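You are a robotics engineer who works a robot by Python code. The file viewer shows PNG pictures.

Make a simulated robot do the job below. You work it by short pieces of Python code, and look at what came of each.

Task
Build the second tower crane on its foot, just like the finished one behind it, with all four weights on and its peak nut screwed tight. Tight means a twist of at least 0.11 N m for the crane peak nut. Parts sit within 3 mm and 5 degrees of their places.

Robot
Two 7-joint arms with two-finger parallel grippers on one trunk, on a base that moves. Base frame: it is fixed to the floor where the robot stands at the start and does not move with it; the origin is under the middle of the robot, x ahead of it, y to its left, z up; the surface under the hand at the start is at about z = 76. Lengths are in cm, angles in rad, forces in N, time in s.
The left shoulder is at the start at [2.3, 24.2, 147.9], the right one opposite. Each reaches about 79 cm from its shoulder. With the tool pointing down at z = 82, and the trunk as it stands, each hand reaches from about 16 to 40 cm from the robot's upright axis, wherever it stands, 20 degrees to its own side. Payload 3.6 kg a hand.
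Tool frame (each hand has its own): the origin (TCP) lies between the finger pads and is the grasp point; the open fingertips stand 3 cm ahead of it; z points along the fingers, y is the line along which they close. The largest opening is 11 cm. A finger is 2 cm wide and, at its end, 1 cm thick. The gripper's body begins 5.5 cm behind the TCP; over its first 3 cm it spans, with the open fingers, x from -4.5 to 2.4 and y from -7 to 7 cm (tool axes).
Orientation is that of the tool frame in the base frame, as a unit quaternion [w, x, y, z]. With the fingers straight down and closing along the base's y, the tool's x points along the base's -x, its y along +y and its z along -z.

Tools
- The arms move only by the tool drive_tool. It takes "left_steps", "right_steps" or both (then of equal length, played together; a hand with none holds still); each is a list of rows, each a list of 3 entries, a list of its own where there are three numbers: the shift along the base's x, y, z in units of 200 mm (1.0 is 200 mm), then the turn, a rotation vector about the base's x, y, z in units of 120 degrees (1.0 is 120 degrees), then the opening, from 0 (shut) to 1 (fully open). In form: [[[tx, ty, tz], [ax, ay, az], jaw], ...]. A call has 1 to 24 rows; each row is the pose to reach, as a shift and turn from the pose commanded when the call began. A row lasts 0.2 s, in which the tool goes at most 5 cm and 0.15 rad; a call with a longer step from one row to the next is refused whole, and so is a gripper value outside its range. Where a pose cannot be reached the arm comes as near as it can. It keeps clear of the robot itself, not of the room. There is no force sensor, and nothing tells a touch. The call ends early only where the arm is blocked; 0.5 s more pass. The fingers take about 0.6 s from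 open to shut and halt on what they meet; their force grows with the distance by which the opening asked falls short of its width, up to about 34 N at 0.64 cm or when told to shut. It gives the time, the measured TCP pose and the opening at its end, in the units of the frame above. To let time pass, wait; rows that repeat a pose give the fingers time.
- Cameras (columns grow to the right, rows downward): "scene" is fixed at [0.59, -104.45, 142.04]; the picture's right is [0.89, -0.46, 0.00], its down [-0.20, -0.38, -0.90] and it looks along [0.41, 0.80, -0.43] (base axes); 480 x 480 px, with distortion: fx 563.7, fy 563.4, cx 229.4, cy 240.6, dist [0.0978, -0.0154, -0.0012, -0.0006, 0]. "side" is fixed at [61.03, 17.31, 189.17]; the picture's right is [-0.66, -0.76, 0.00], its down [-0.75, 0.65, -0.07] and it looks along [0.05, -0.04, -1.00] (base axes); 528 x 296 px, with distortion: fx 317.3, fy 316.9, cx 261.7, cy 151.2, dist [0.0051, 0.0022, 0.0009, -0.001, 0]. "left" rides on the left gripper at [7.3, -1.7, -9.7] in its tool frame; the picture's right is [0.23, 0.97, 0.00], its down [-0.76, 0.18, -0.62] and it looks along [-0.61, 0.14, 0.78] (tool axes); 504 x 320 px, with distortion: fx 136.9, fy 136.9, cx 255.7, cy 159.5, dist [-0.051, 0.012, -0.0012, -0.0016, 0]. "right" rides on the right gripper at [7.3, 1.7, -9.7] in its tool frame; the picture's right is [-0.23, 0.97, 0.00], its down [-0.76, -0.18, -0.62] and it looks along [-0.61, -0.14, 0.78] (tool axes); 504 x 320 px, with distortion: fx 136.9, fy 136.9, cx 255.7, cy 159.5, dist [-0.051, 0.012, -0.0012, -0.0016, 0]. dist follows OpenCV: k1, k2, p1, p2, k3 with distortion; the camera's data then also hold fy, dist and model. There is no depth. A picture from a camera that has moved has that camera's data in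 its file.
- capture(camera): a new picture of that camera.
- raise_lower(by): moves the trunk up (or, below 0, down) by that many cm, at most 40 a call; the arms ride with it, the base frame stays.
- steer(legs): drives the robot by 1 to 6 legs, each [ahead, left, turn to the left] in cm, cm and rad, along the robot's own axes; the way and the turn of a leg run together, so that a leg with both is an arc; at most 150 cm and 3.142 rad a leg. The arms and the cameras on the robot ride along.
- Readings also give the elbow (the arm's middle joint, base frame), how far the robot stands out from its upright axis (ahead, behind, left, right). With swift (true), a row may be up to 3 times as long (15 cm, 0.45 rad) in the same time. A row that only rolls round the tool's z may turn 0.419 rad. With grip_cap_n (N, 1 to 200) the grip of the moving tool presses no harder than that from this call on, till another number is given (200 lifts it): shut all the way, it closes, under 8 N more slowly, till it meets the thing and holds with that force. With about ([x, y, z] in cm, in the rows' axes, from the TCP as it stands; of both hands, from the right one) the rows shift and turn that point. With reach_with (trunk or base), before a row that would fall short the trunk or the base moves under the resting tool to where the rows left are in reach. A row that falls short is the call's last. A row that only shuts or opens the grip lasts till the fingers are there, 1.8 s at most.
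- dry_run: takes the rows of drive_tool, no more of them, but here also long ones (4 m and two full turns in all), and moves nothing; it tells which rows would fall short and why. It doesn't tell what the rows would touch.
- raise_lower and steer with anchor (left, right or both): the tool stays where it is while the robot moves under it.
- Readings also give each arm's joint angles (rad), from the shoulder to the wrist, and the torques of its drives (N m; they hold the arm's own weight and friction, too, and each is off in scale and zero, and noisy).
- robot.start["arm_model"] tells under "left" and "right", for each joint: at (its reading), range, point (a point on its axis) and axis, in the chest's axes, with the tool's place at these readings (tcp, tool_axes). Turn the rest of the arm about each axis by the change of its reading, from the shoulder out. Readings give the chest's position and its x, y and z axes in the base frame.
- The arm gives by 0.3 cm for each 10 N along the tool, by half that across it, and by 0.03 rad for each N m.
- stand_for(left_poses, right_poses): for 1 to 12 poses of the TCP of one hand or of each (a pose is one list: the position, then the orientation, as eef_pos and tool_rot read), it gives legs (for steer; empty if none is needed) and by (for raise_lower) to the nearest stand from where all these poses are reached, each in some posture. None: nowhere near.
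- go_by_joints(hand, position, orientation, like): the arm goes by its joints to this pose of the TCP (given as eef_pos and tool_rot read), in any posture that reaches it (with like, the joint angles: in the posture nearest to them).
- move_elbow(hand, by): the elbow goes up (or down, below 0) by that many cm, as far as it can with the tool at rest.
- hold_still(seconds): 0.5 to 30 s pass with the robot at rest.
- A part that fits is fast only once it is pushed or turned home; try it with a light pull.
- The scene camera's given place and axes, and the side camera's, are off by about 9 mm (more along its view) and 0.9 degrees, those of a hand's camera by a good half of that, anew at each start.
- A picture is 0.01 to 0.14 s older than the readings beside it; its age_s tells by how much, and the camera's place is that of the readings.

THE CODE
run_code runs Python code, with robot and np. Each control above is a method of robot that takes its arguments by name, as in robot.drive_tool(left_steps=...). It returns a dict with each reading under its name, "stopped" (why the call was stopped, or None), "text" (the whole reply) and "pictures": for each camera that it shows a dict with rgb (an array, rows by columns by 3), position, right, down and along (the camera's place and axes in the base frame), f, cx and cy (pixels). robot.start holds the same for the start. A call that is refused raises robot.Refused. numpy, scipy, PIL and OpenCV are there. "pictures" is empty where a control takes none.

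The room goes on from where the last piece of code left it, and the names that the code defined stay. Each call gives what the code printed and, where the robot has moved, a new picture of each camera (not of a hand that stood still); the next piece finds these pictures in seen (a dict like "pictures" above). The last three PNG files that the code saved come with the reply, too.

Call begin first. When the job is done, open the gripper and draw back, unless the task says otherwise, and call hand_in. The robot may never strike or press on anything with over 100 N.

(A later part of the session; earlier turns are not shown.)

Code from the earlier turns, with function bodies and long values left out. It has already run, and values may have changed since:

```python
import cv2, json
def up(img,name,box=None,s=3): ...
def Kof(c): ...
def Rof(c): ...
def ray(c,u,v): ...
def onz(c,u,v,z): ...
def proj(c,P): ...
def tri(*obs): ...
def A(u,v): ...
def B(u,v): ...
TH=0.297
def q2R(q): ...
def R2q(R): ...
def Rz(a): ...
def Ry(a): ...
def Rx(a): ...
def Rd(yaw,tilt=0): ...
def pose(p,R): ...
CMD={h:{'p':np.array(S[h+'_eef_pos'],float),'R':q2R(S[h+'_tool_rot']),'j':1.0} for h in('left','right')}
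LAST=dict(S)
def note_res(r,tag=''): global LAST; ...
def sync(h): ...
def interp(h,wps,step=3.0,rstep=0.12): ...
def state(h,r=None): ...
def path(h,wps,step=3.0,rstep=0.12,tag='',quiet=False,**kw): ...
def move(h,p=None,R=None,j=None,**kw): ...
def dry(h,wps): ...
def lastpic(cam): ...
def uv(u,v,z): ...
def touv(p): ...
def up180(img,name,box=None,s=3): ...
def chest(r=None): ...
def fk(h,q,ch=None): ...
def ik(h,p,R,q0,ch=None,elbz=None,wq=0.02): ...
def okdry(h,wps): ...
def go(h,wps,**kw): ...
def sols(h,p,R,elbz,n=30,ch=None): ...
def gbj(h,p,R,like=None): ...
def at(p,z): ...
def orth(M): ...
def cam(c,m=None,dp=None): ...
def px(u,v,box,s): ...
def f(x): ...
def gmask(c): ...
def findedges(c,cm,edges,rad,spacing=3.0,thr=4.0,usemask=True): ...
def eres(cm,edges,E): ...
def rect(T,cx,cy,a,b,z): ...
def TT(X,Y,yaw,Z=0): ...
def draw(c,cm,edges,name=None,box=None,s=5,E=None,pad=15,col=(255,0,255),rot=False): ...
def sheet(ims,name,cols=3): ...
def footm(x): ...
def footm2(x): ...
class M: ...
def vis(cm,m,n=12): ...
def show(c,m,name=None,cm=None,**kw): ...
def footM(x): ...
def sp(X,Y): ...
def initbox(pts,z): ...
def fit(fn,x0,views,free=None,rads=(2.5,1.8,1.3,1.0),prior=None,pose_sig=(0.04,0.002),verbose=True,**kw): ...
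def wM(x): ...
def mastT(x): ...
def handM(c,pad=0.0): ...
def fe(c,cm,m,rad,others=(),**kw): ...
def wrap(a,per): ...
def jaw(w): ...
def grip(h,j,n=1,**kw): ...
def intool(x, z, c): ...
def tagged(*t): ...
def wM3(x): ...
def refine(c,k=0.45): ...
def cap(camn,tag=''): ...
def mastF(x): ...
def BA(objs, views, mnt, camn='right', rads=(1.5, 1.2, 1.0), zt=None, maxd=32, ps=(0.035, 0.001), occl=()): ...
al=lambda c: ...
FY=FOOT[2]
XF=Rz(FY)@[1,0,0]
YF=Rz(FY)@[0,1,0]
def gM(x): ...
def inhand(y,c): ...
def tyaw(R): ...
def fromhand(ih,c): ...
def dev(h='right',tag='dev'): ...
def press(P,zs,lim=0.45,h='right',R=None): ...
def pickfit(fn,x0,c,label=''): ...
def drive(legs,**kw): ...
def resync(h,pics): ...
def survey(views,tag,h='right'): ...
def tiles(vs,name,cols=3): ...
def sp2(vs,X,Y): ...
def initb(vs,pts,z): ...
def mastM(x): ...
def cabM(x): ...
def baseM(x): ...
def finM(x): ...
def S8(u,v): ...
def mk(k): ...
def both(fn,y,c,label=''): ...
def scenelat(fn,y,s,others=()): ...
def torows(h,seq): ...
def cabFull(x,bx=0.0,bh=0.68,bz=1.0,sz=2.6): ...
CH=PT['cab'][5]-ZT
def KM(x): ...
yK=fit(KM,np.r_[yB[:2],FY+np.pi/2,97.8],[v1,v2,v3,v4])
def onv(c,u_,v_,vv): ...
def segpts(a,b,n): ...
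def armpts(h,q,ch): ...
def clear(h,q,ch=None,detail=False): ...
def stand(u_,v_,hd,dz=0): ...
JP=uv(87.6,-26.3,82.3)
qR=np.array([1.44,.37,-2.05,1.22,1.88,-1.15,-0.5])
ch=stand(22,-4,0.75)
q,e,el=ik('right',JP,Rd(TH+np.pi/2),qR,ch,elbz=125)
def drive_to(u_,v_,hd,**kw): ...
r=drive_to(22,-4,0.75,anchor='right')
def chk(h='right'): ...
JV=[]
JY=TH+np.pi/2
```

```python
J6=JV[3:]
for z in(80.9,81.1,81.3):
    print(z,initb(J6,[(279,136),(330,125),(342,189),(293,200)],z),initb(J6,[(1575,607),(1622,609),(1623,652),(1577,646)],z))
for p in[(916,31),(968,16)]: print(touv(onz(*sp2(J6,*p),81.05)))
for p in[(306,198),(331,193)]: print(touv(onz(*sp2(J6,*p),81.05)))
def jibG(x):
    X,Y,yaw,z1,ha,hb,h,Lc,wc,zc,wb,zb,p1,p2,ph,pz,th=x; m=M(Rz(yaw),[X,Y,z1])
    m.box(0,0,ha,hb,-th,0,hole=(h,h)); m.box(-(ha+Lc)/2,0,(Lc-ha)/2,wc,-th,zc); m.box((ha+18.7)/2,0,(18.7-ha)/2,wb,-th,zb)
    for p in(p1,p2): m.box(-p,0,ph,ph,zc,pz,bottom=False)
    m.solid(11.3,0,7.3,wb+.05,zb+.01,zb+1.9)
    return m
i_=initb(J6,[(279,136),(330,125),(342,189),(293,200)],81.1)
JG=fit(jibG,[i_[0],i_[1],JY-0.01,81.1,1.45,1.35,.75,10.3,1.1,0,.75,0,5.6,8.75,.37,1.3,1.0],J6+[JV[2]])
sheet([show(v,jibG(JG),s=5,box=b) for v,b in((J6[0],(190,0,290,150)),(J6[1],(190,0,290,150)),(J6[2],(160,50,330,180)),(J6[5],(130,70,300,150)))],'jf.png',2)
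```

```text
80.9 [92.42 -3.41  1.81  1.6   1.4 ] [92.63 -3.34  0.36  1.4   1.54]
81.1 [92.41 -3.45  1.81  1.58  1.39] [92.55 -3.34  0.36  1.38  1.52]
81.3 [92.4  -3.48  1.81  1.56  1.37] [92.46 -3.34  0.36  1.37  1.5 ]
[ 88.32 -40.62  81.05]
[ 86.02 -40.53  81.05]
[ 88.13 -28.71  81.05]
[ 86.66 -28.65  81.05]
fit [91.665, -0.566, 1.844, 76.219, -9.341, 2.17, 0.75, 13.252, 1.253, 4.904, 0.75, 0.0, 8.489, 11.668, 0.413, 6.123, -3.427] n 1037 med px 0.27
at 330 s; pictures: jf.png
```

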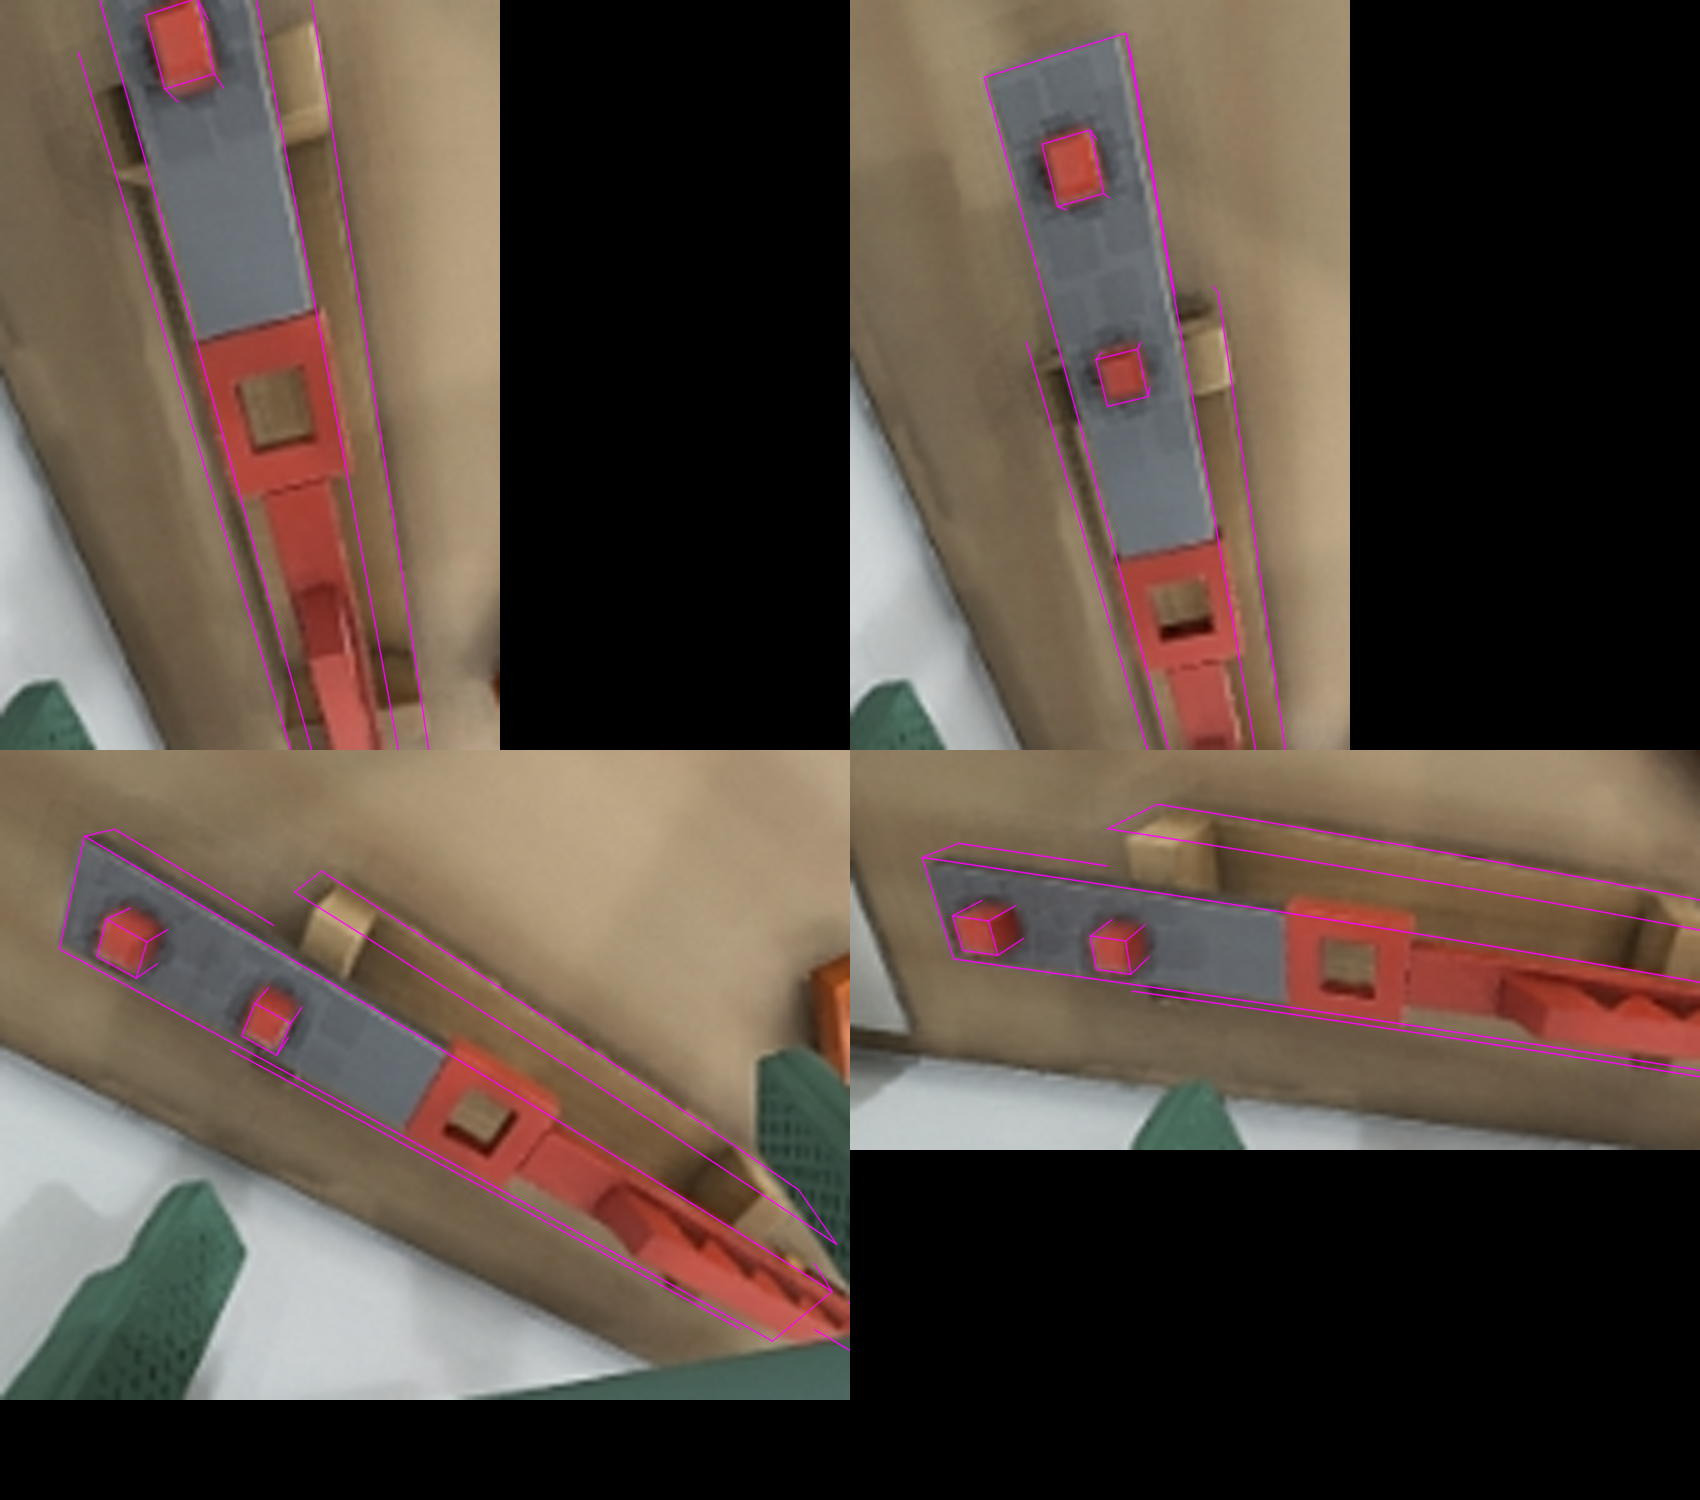

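```python
x0=np.array([92.46,-3.38,1.844,81.13,1.52,1.37,.75,10.35,1.25,0,.78,0,5.58,8.76,.40,1.22,1.0])
JG=fit(jibG,x0,J6+[JV[2]],rads=(1.5,1.2,1.0,1.0),prior=lambda x:(x-x0)/0.1*0.2,free=[0,1,2,3,4,5,6,7,8,10,12,13,14,15,16])
sheet([show(v,jibG(JG),s=5,box=b) for v,b in((J6[0],(190,0,290,150)),(J6[1],(190,0,290,150)),(J6[2],(160,50,330,180)),(J6[5],(130,70,300,150)))],'jf.png',2)
```

```text
fit [92.423, -3.439, 1.851, 81.055, 1.519, 1.414, 0.755, 10.308, 1.211, 0.0, 0.805, 0.0, 5.524, 8.696, 0.412, 1.287, 0.82] n 437 med px 0.10
at 330 s; pictures: jf.png
```

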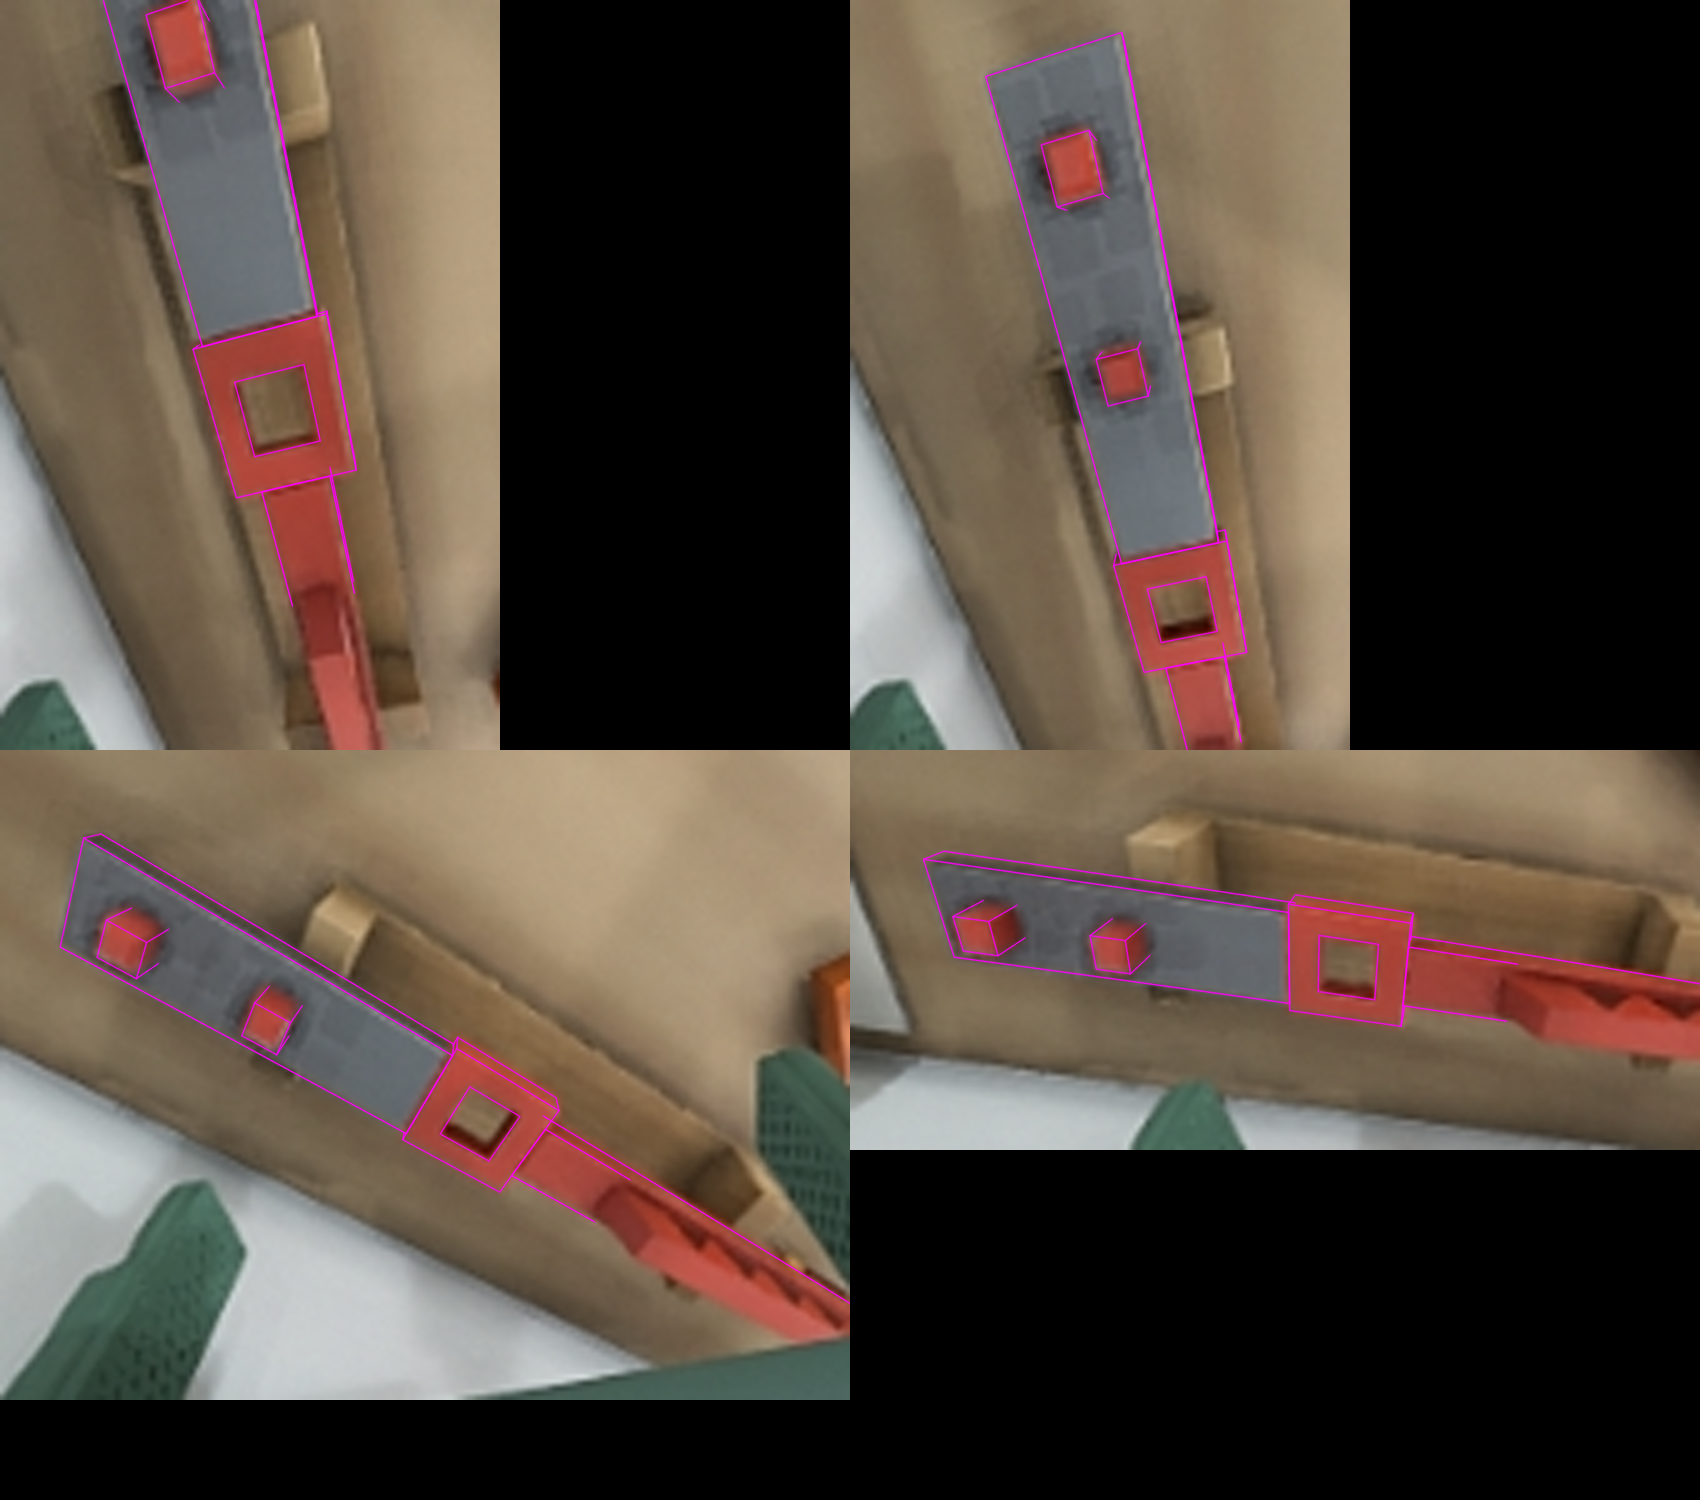

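```python
JTH=0.88
def JM(x):  # X,Y,yaw,z of the hub's top
    g_=JG.copy(); g_[:4]=x[:4]; g_[16]=JTH; return jibG(g_)
JD=Rz(JG[2])@[1,0,0]; G=np.array([JG[0],JG[1],0])+3.3*JD
go('right',[(at(G,89),Rd(JG[2]),jaw(4.5)),(at(G,86),None)],step=1.5,rstep=0.14,quiet=True); chk()
go('right',[(at(G,82.4),None)],step=1.0); chk()
c=cap('right','jibpre'); y,ih0=pickfit(JM,JG[:4],c,'pre'); y2=fit(JM,y,[c],pose_sig=None); print(inhand(y2,c))
show(c,JM(y),'a.png',box=(190,0,320,190),s=6)
```

```text
clear {('fore', 'tower'): np.float64(8.1), ('fore', 'wall'): np.float64(7.2), ('wrist', 'tower'): np.float64(11.5), ('wrist', 'wall'): np.float64(6.7)} elbow [ 67.24 -36.11 123.86] q [1.025, 1.408, -1.676, 1.255, 1.988, -1.007, -0.728]
right p [91.54 -0.34 82.52] err [ 0.03 -0.07  0.12] rot err(deg) [-0.16 -0.02 -0.34] gap 4.5 
   q [0.946, 1.319, -1.679, 1.134, 2.026, -0.922, -0.812] elb [74.9, -13.16, 121.06] tq [5.32, 10.29, 5.23, -1.29, -0.21, 0.08, 0.12]
   clear {('upper', 'tower'): np.float64(11.3), ('fore', 'tower'): np.float64(6.3), ('fore', 'wall'): np.float64(7.1), ('wrist', 'tower'): np.float64(11.6), ('wrist', 'wall'): np.float64(6.6)} elbow [ 67.77 -34.5  121.06] q [0.946, 1.319, -1.679, 1.134, 2.026, -0.922, -0.812]
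fit [92.415, -3.429, 1.849, 81.055] n 107 med px 0.11
pre [3.25 0.03 1.36] 0.0031
fit [92.413, -3.428, 1.849, 81.061] n 108 med px 0.12
(array([3.25, 0.03, 1.36]), np.float64(0.003163494431164038))
at 334 s; pictures: scene, right, side, a.png
```

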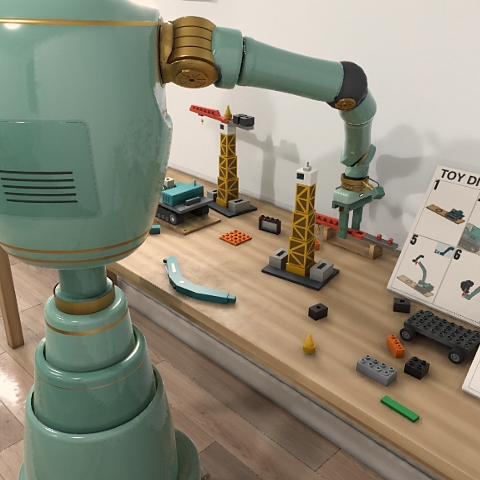

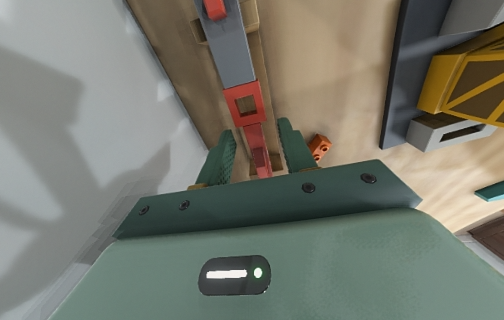

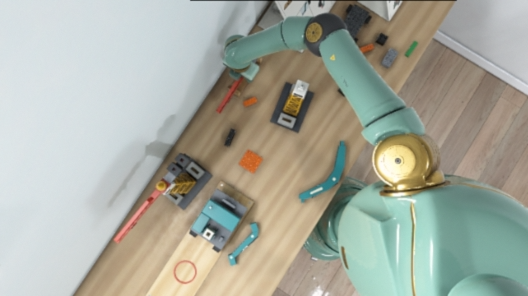

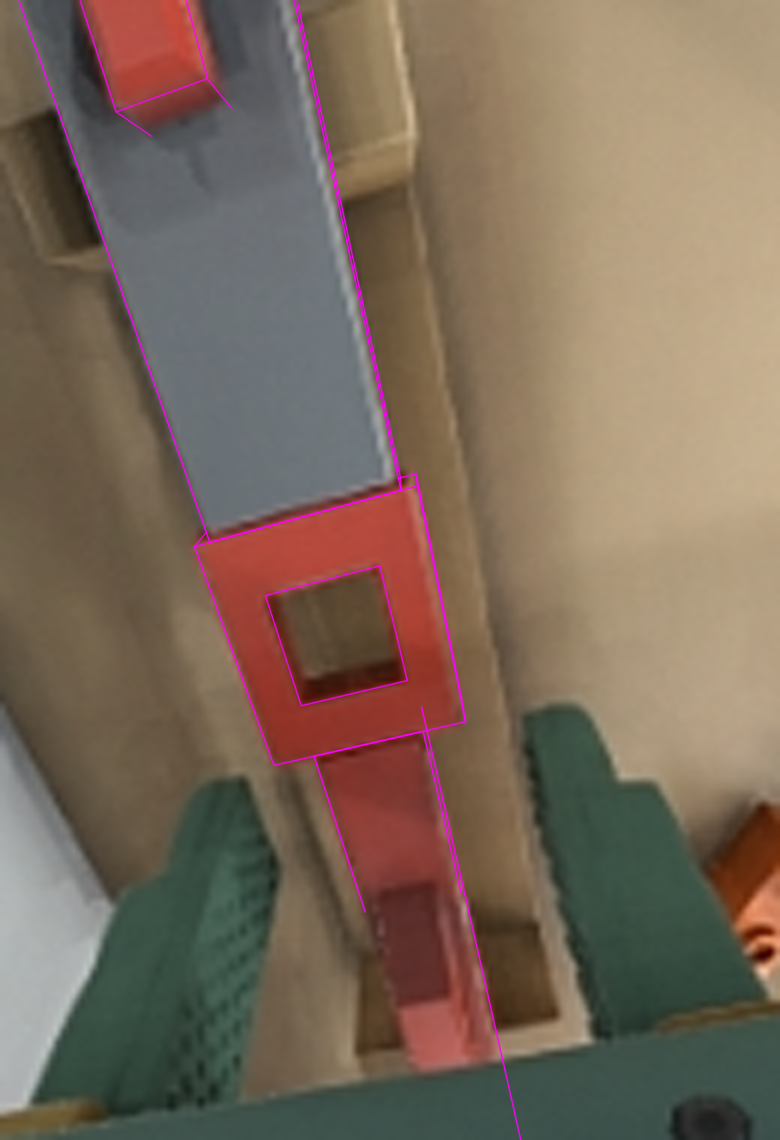

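```python
grip('right',0,grip_cap_n=34)
c=cap('right','jibheld'); y,IH=pickfit(JM,y,c,'held')
go('right',[(at(G,84),None)],step=0.5,quiet=True)
go('right',[(at(G,92),None)],step=1.5,quiet=True); chk()
def JM5(x):
    m=JM([0,0,0,0]); R=Rz(x[2])@Ry(x[4])@Rx(x[5]); t=np.array([x[0],x[1],x[3]]); m2=M(R,t); m2.e=[(R@a+t,R@b+t) for a,b in m.e]; m2.s=m.s; return m2
c=cap('right','jibup'); y5=fit(JM5,np.r_[fromhand(IH,c),0,0],[c],free=[0,1,2,3,4],pose_sig=None); print(inhand(y5,c))
s1=cap('scene'); show(s1,JM(fromhand(IH,c)),'a.png',s=8,pad=15)
```

```text
right p [91.51 -0.2  82.34] err [-0.    0.07 -0.06] rot err(deg) [-0.16 -0.02 -0.34] gap 1.51 
   q [0.946, 1.318, -1.679, 1.138, 2.023, -0.922, -0.806] elb [74.9, -13.16, 121.06] tq [5.58, 10.99, 5.74, -2.03, -0.08, -0.03, 0.06]
fit [92.369, -3.435, 1.851, 81.055] n 100 med px 0.09
held [3.28 0.04 1.34] 0.0048
   clear {('fore', 'tower'): np.float64(11.2), ('fore', 'wall'): np.float64(7.1), ('wrist', 'tower'): np.float64(11.6), ('wrist', 'wall'): np.float64(6.6)} elbow [ 65.7  -38.69 126.42] q [1.084, 1.531, -1.574, 1.401, 1.976, -1.19, -0.618]
fit [92.422, -3.421, 1.838, 90.635, 0.027, 0.0] n 109 med px 0.12
(array([3.28, 0.01, 1.38]), np.float64(-0.009308841272989588))
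at 337 s; pictures: scene, right, side, a.png
```

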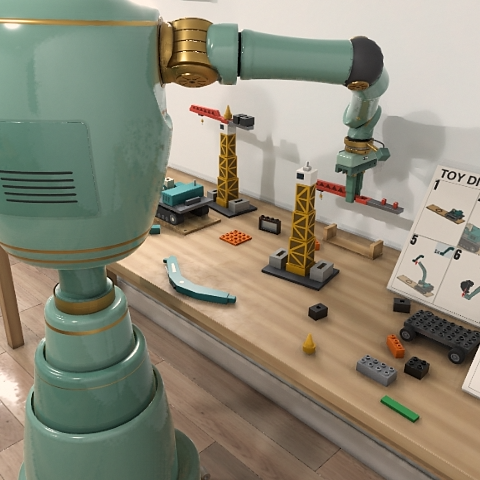

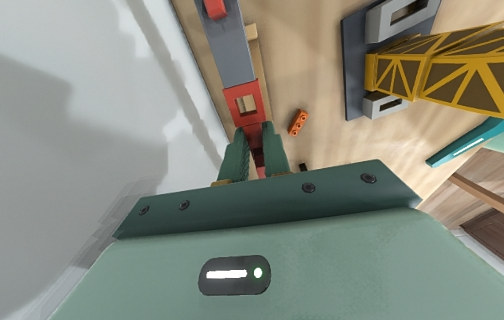

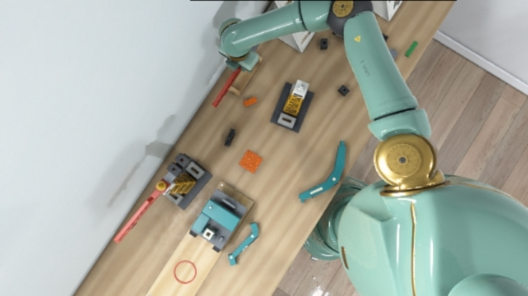

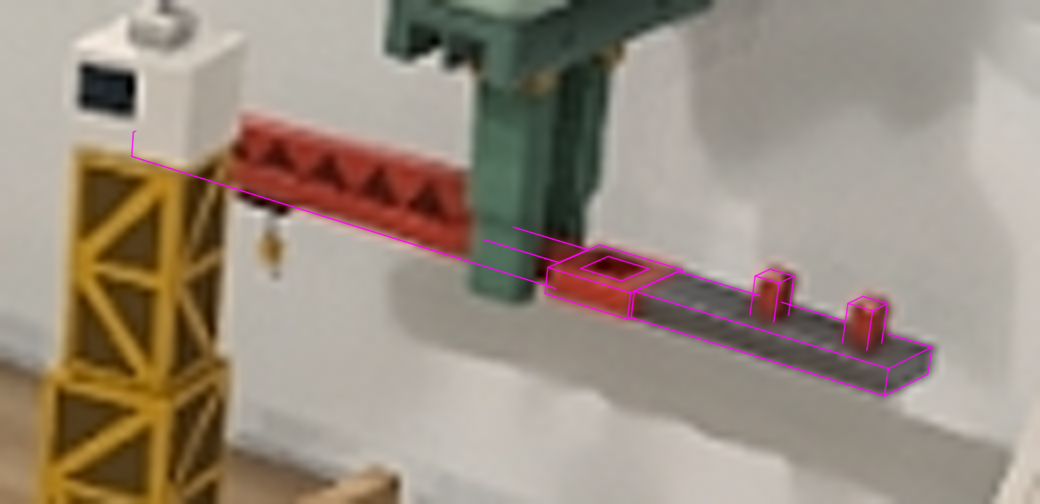

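```python
go('right',[(at(G,104),None)],step=2,quiet=True); chk()
go('right',[(at(G,113),None)],step=2,quiet=True); chk()
go('right',[(uv(70,-24,113),Rd(FY+np.pi/2))],step=2,quiet=True); chk()
keep={k:np.copy(v) for k,v in CMD['right'].items()}
x_,y_,h_=LAST['robot x, y, heading']; d=Rz(-TH)@(uv(21,-15,0)-[x_,y_,0])
r=drive([[0,0,TH-h_],[d[0],d[1],0]],anchor='right'); chk(); chk('left'); print(r['text'])
```

```text
clear {('fore', 'wall'): np.float64(7.2), ('wrist', 'wall'): np.float64(6.7)} elbow [ 63.1  -41.31 129.23] q [1.204, 1.682, -1.351, 1.562, 2.101, -1.618, -0.429]
   clear {('fore', 'wall'): np.float64(7.1), ('wrist', 'wall'): np.float64(6.6)} elbow [ 62.61 -41.68 129.9 ] q [1.26, 1.698, -1.122, 1.564, 2.283, -2.009, -0.248]
   clear {} elbow [ 52.84 -47.45 132.75] q [1.358, 2.07, -1.255, 2.327, 2.299, -1.84, -0.127]
[24.18, -7.88, 0.301] [ 20.82 -14.61   0.  ] None
   clear {} elbow [ 55.49 -47.6  124.87] q [1.499, 0.372, -1.241, 1.529, 2.279, -2.325, 0.237]
   clear {} elbow [ 20.48  36.78 114.19] q [-0.394, 1.018, 0.709, 2.182, -2.873, 2.299, 2.993]
time_s: 351.8
left_eef_pos: [37.91, 48.58, 105.82]
left_tool_rot: [0.091, -0.39, 0.916, 0.037]
left_finger_gap: 10.98
left_joint angles: [-0.394, 1.018, 0.709, 2.182, -2.873, 2.299, 2.993]
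left_joint torques: [3.24, 9.97, 4.12, 0.71, 0.08, 0.05, 0.11]
left_elbow: [8.82, 41.16, 114.19]
right_eef_pos: [73.99, -2.2, 113.03]
right_tool_rot: [0.001, 0.851, -0.525, -0.002]
right_finger_gap: 1.51
right_joint angles: [1.499, 0.372, -1.241, 1.529, 2.279, -2.325, 0.237]
right_joint torques: [11.76, -0.1, 8.74, 1.6, -0.12, -0.01, 0.1]
right_elbow: [66.99, -29.28, 124.87]
trunk travel left (down, up): [-39.8, 36.6]
robot x, y, heading: [24.18, -7.88, 0.301]
stands out: [55.4, 31.0, 58.7, 40.1]
chest position: [26.62, -7.33, 128.43]
chest axes: [[0.9523, 0.2958, -0.0748], [-0.2966, 0.955, -0.0005], [0.0713, 0.0226, 0.9972]]
at 352 s; pictures: scene, right, left, side
```

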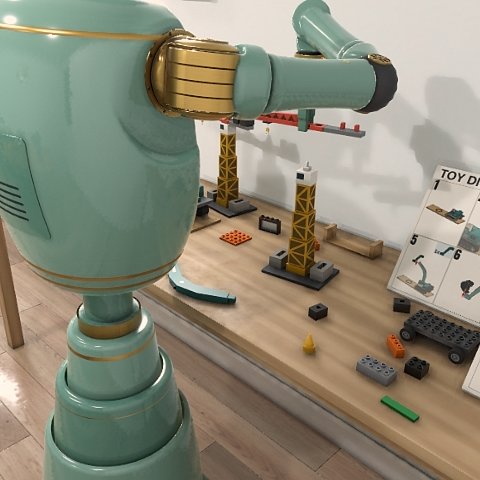

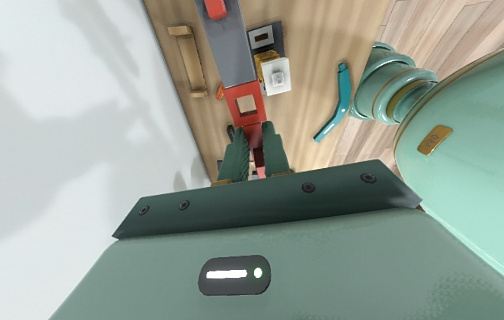

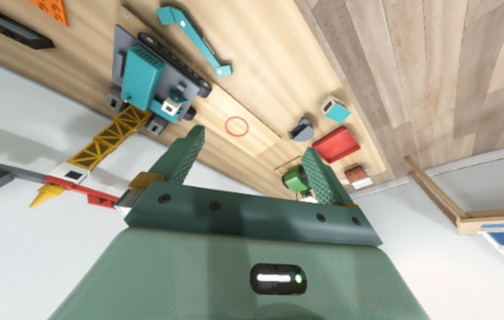

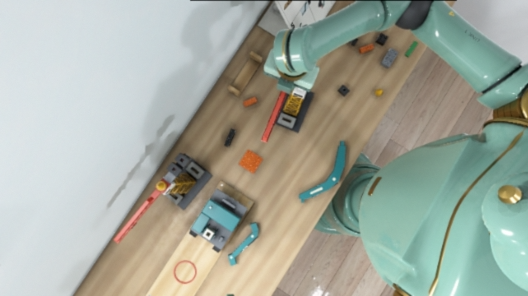

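```python
Rp=Rd(FY+np.pi/2); T0=np.array([yK[0],yK[1],0]); P=T0-Rp@[3.28,0.0,0]
KV=[]
for off,z in((4*XF,108.5),(4*XF-3*YF,108),(-4*XF-3*YF,108),(-4*XF,108)):
    go('right',[(at(P+off,z),Rp)],step=1.5,quiet=True); KV.append(cap('right','Kj'))
go('right',[(at(P,107),Rp)],step=1.0,quiet=True); c=cap('right','jibover'); resync('right',KV+[c])
y,ih=pickfit(JM,fromhand(IH,c),c,'over')
for v in KV: fit(KM,yK,[v],free=[0,1,2],pose_sig=None,others=[JM(fromhand(IH,v))])
yk=fit(KM,yK,KV[:2],others=[JM(fromhand(IH,v)) for v in KV[:1]],verbose=True)
def cabTop(x,bh=0.66):
    m=M(Rz(x[2]),[x[0],x[1],x[3]]); m.box(0,0,1.895,1.695,1.37,CH); m.box(0,0,bh,bh,CH,CH+1.0); return m
sheet([show(KV[0],[cabTop(yK)],s=8,pad=20),show(KV[3],[cabTop(yK)],s=8,pad=20),show(c,[cabTop(yK),JM(y)],box=(215,70,285,140),s=10)],'a.png',3)
```

```text
resync [ 0.04 -0.08 -0.06] [0.05 0.06 0.02]
fit [72.024, -6.609, 2.027, 105.593] n 100 med px 0.10
over [3.26 0.03 1.34] -0.0073
fit [72.073, -6.55, 2.044, 98.036] n 32 med px 0.15
fit [72.112, -6.535, 2.024, 98.036] n 26 med px 0.16
fit [72.064, -6.583, 2.059, 98.036] n 17 med px 0.17
fit [72.041, -6.638, 2.032, 98.036] n 26 med px 0.11
fit [72.082, -6.539, 2.038, 98.009] n 58 med px 0.14
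at 358 s; pictures: scene, right, side
```

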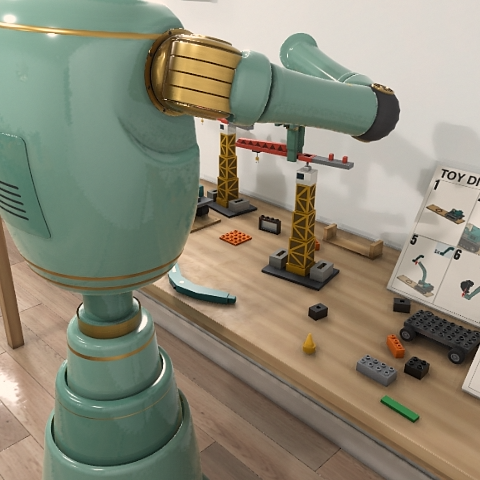

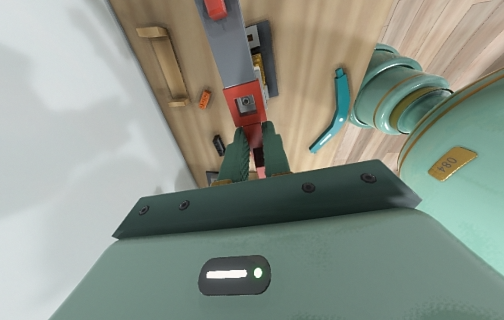

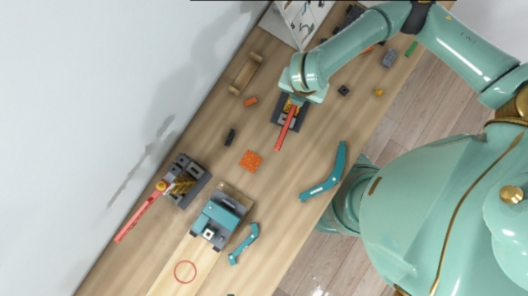

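```python
P=at(CMD['right']['p'],0)+[0.05,0.04,0]; Rp=Rz(0.006)@CMD['right']['R']
P=P+ (CMD['right']['R']-Rp)@[3.27,0,0]
path('right',[(at(P,105.6),Rp)],step=0.3,quiet=True); c,d=dev()
y,ih=pickfit(JM,fromhand(IH,c),c,'over')
cm=cam(c); yk=np.array([72.075,-6.57,2.038,97.9])
def circ(ctr,r,n=16):
    a=np.linspace(0,2*np.pi,n+1); pts=np.array(ctr)+np.c_[r*np.cos(a),r*np.sin(a),0*a]; return [(pts[i],pts[i+1]) for i in range(n)]
im=draw(c,cm,vis(cm,JM(y))+circ([y[0],y[1],104.1],0.28)+rect(TT(y[0],y[1],y[2]),0,0,.66,.66,103.1),box=(222,80,275,130),s=16)
im2=cv2.resize(c['rgb'][80:130,222:275],None,fx=16,fy=16,interpolation=cv2.INTER_CUBIC)
sheet([im,im2],'h1.png',2)
s1=cap('scene'); show(s1,[JM(y),cabTop(yk)],'h2.png',box=(280,145,340,190),s=14)
```

```text
cmd [ 70.63  -3.65 105.6 ] dev [0.   0.01 0.06] tilt [ 0.02 -0.    0.13] gap 1.51 tq [10.79, -0.96, 8.68, 2.69, -0.18, 0.02, 0.11]
fit [72.092, -6.546, 2.036, 104.288] n 100 med px 0.10
over [3.25 0.03 1.34] -0.0076
at 359 s; pictures: scene, right, side, h1.png, h2.png
```

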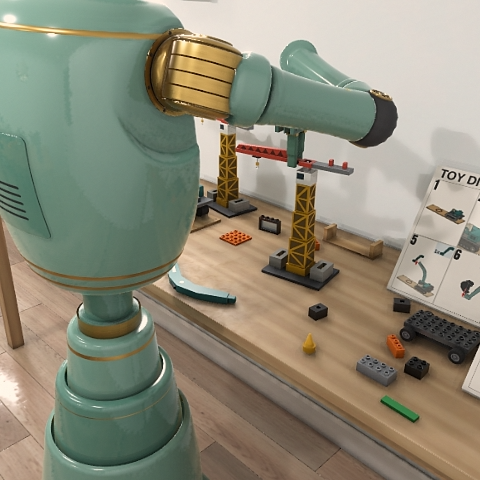

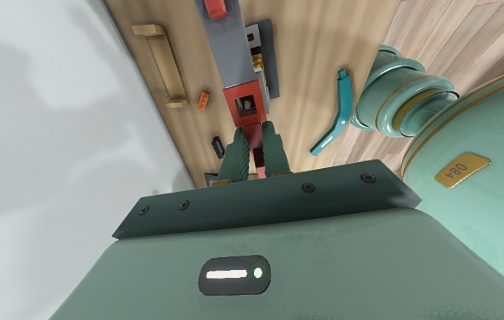

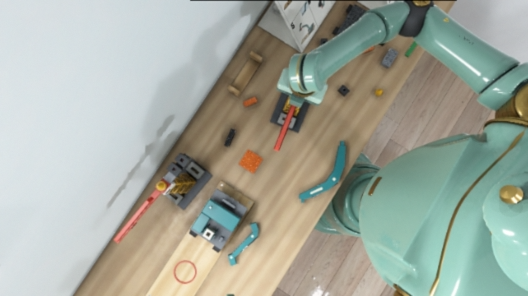

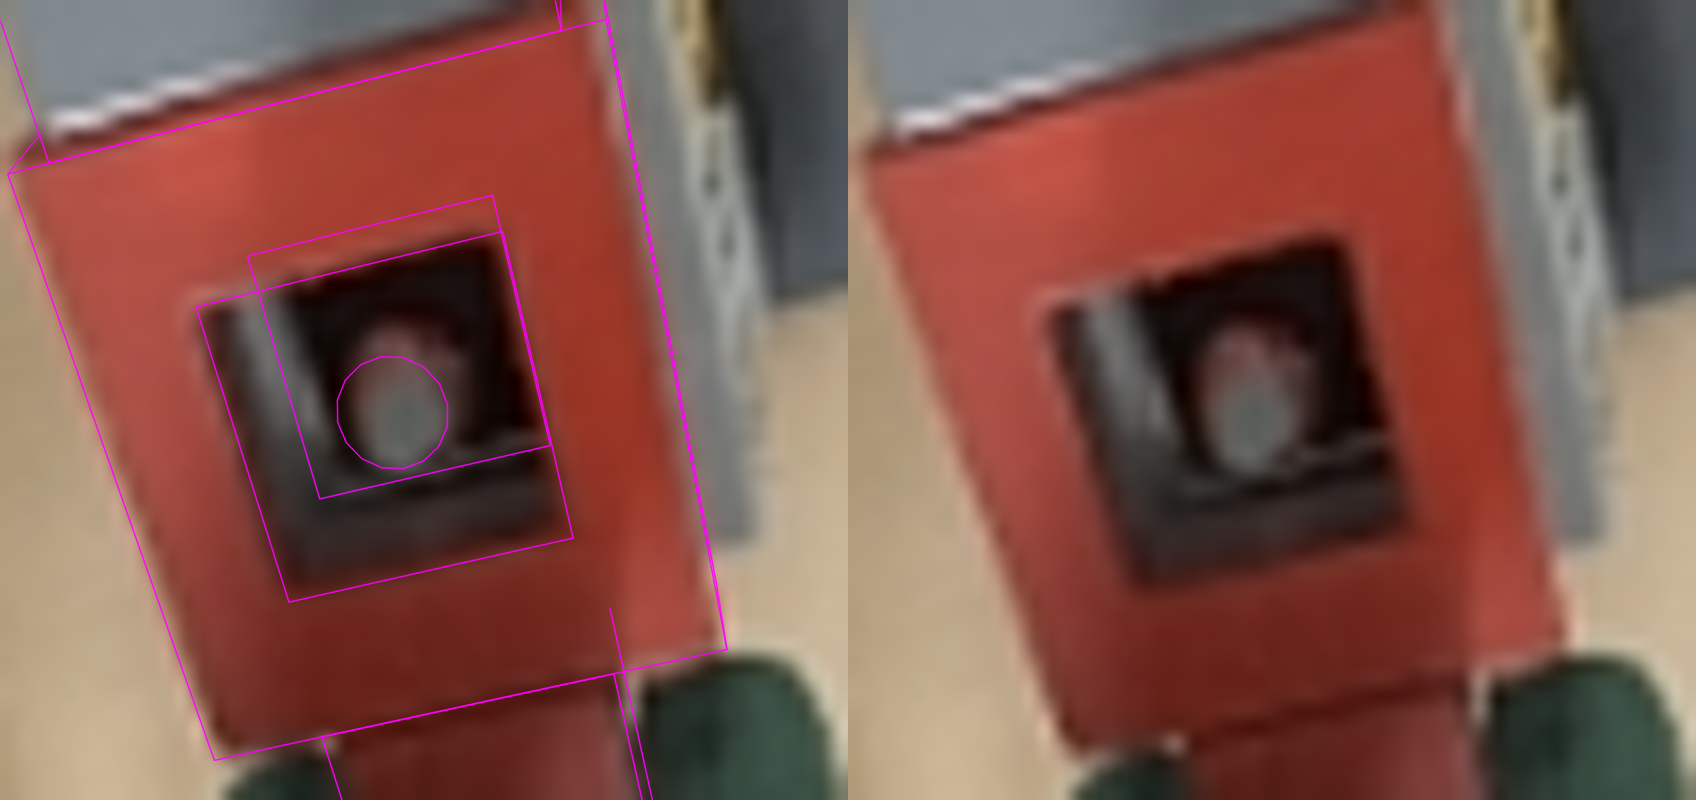

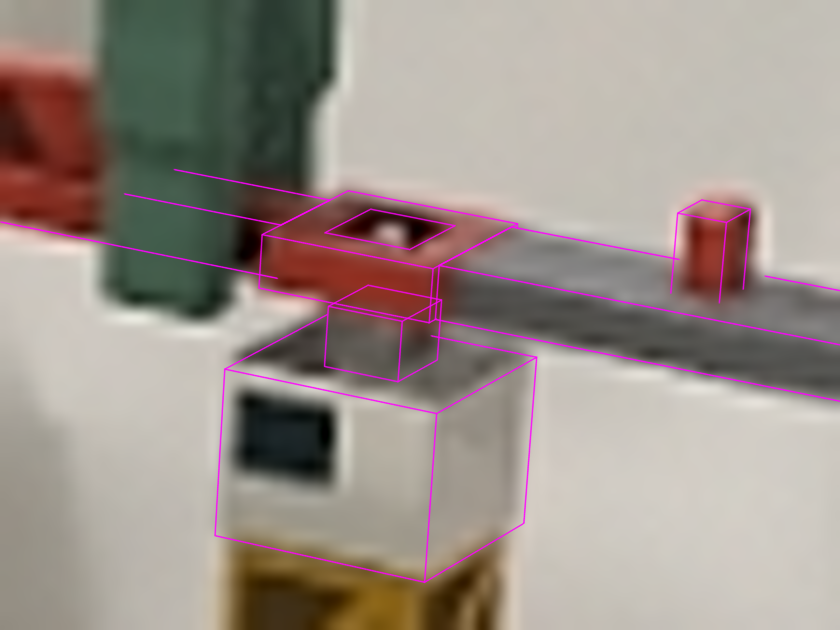

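```python
P=P+Rp@[-0.03,0.045,0]; P[2]=0
c,d=press(P,[105.5,105.0],lim=0.2)
if d[2]<0.2: c,d=press(P,[104.6,104.3,104.05],lim=0.25)
s1=cap('scene'); up(s1['rgb'],'h2.png',(230,135,365,200),10)
up(c['rgb'],'h1.png',(205,60,295,150),9)
```

```text
cmd [ 70.58  -3.64 105.5 ] dev [-0.01  0.07  0.14] tilt [ 0.01 -0.12  0.15] gap 1.51 tq [10.56, 0.09, 8.53, 2.85, -0.16, 0.03, 0.11]
  cmd [ 70.58  -3.64 105.  ] dev [-0.01  0.06  0.16] tilt [ 0.01 -0.04  0.1 ] gap 1.51 tq [10.53, -0.41, 8.66, 3.0, -0.23, 0.06, 0.08]
  cmd [ 70.58  -3.64 104.6 ] dev [-0.04 -0.1   0.08] tilt [-0.   -0.07  0.11] gap 1.51 tq [10.63, 0.12, 8.75, 3.17, -0.16, 0.05, 0.08]
  cmd [ 70.58  -3.64 104.3 ] dev [ 0.05 -0.01  0.11] tilt [-0.17 -0.07  0.11] gap 1.51 tq [9.43, -0.87, 6.06, 1.71, -0.25, 0.03, 0.12]
  cmd [ 70.58  -3.64 104.05] dev [0.03 0.06 0.38] tilt [-0.27 -0.28  0.07] gap 1.51 tq [7.59, 0.23, 4.98, 1.81, -0.2, 0.18, 0.05]
held up
at 363 s; pictures: scene, right, side, h2.png, h1.png
```

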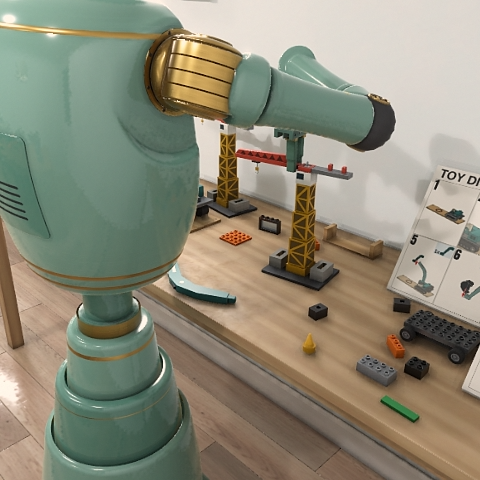

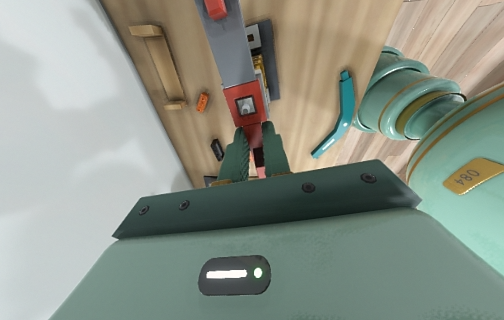

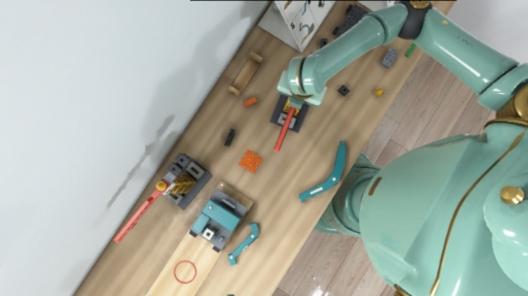

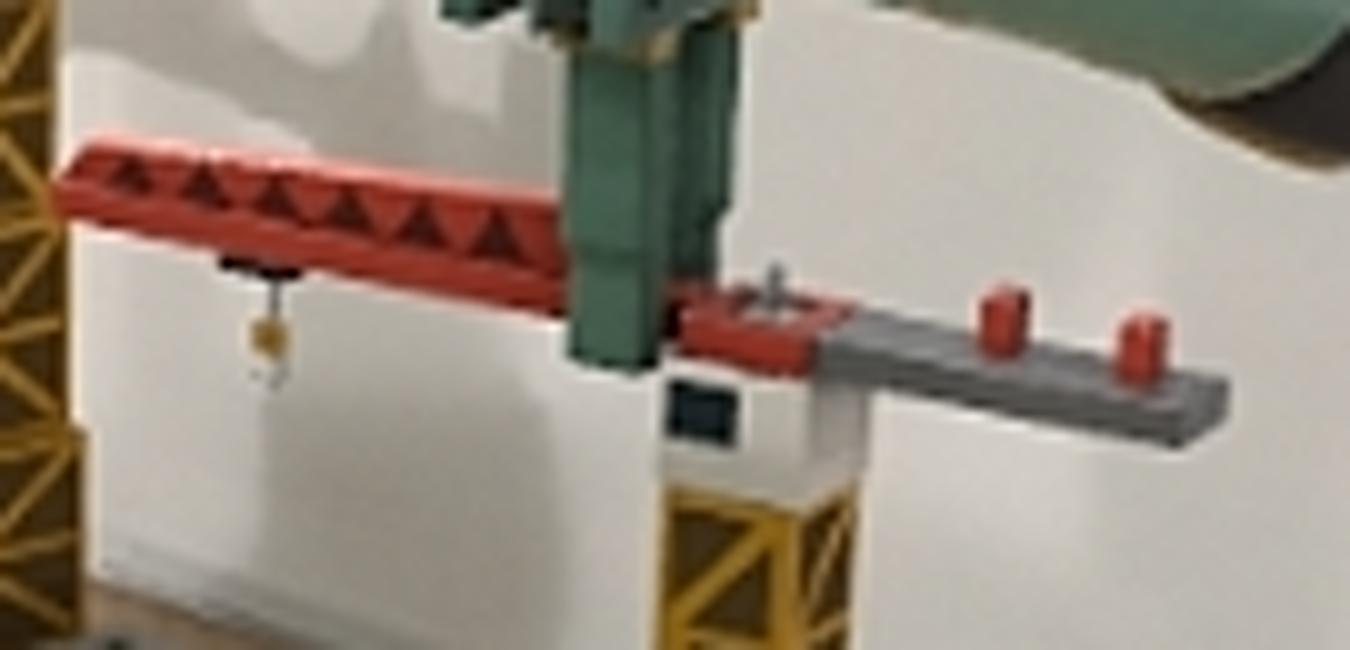

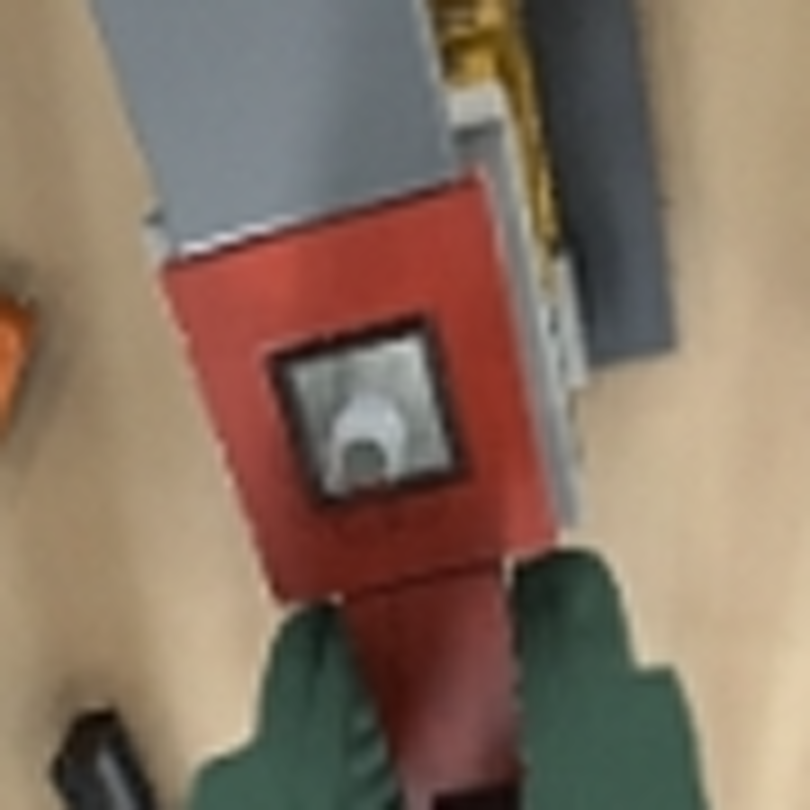

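```python
path('right',[(at(P,104.33),None)],step=0.15,quiet=True); c,d=dev()
yJ,ih=pickfit(JM,fromhand(IH,c),c,'seated'); PJ=P.copy()
JD=Rz(yJ[2])@[1,0,0]; HUB=np.array([yJ[0],yJ[1],0])
RL=Rd(yJ[2],-(np.pi/2-0.35))
for s_ in(18.5,30):
    Pg=HUB+s_*JD+[0,0,103.4]; print(touv(Pg))
    for ez in(115,125):
        for q,el in sols('left',Pg,RL,ez,16): print('  ',ez,q,touv(el),clear('left',q))
print(LAST['left_joint angles'],touv(CMD['left']['p']))
```

```text
cmd [ 70.58  -3.64 104.33] dev [0.05 0.02 0.2 ] tilt [-0.23 -0.18  0.05] gap 1.51 tq [9.49, 0.1, 6.49, 2.27, -0.12, 0.18, 0.09]
fit [72.078, -6.602, 2.038, 103.099] n 92 med px 0.11
seated [3.31 0.04 1.34] -0.0042
[ 63.86  -9.17 103.4 ]
   115 [ 0.98  0.85 -1.33  1.87  2.22 -0.52  2.16] [ 43.37  30.93 115.  ] (np.float64(13.3), ('wrist', 'fin'))
   115 [ 0.98  0.85 -1.33  1.87 -1.18  0.52 -1.24] [ 43.36  30.93 115.  ] (np.float64(13.3), ('wrist', 'fin'))
   125 [ 1.56  0.79 -2.09  1.87 -2.69 -0.32  0.92] [ 48.52  29.84 125.  ] (np.float64(13.3), ('wrist', 'fin'))
   125 [ 1.56  0.79 -2.09  1.87  0.29  0.32 -2.38] [ 48.52  29.84 125.  ] (np.float64(13.3), ('wrist', 'fin'))
[ 61.91   2.16 103.4 ]
   115 [ 0.62  1.07 -0.91  1.89 -1.1   0.85 -1.59] [ 35.3   35.75 115.  ] (np.float64(15.3), ('wrist', 'fin'))
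   115 [ 0.62  1.07 -0.91  1.89  2.48 -0.85  2.  ] [ 35.31  35.75 115.  ] (np.float64(15.3), ('wrist', 'fin'))
   125 [ 1.51  1.12 -2.03  1.89 -0.21  0.61 -2.17] [ 40.6   36.36 125.  ] (np.float64(15.3), ('wrist', 'fin'))
   125 [ 1.64  1.08 -2.21  1.89 -2.85 -0.61  1.12] [ 41.7   35.86 126.71] (np.float64(15.3), ('wrist', 'fin'))
[-0.394, 1.016, 0.703, 2.18, -2.875, 2.295, 2.993] [ 50.47  35.36 105.82]
at 364 s; pictures: scene, side
```

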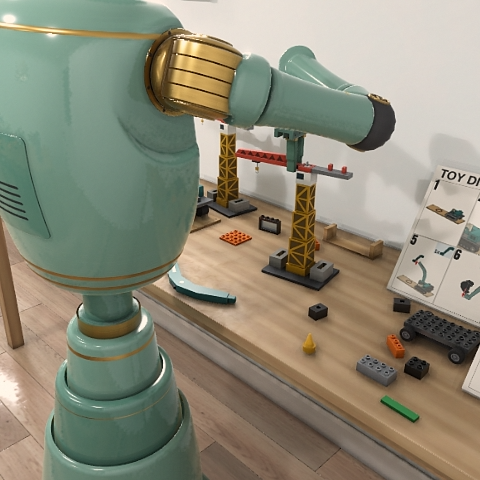

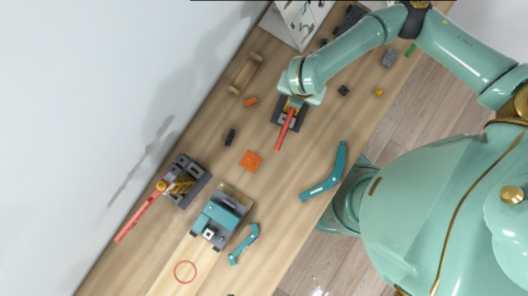

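```python
Pp=uv(52,16,110)
q0=np.array(LAST['left_joint angles'])
for qi in([0.62,1.07,-0.91,1.89,-1.1,0.85,-1.59],[0.62,1.07,-0.91,1.89,2.48,-0.85,2.]):
    q,e,el=ik('left',Pp,RL,np.array(qi),elbz=115); print(e,q,touv(el))
    for t in np.linspace(0,1,7):
        qq=q0+t*(q-q0); print('   ',touv(fk('left',qq)[0]),clear('left',qq))
```

```text
7.350161717775534e-05 [-0.44  1.07  0.45  2.05 -1.28  1.47 -1.76] [ 20.3   37.28 115.  ]
    [ 50.34  35.39 105.93] (np.float64(31.4), ('wrist', 'fin'))
    [ 50.7   31.63 104.67] (np.float64(30.5), ('wrist', 'fin'))
    [ 50.82  27.72 104.17] (np.float64(29.7), ('wrist', 'fin'))
    [ 50.84  23.92 104.53] (np.float64(29.2), ('wrist', 'fin'))
    [ 50.92  20.52 105.74] (np.float64(28.7), ('wrist', 'fin'))
    [ 51.25  17.8  107.65] (np.float64(28.3), ('wrist', 'fin'))
    [ 52.  16. 110.] (np.float64(27.9), ('wrist', 'fin'))
7.348897194677095e-05 [-0.44  1.07  0.45  2.05  2.72 -1.47  2.23] [ 20.31  37.28 115.  ]
    [ 50.34  35.39 105.93] (np.float64(31.4), ('wrist', 'fin'))
    [ 54.33  23.18 108.95] (np.float64(29.2), ('wrist', 'fin'))
    [ 57.7   17.36 120.63] (np.float64(28.8), ('wrist', 'fin'))
    [ 63.29  24.18 127.68] (np.float64(28.2), ('wrist', 'fin'))
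    [ 67.45  30.77 119.73] (np.float64(24.8), ('wrist', 'fin'))
    [ 63.12  25.17 108.61] (np.float64(24.0), ('wrist', 'fin'))
    [ 52.  16. 110.] (np.float64(27.9), ('wrist', 'fin'))
at 364 s; pictures: none, as the robot has not moved
```

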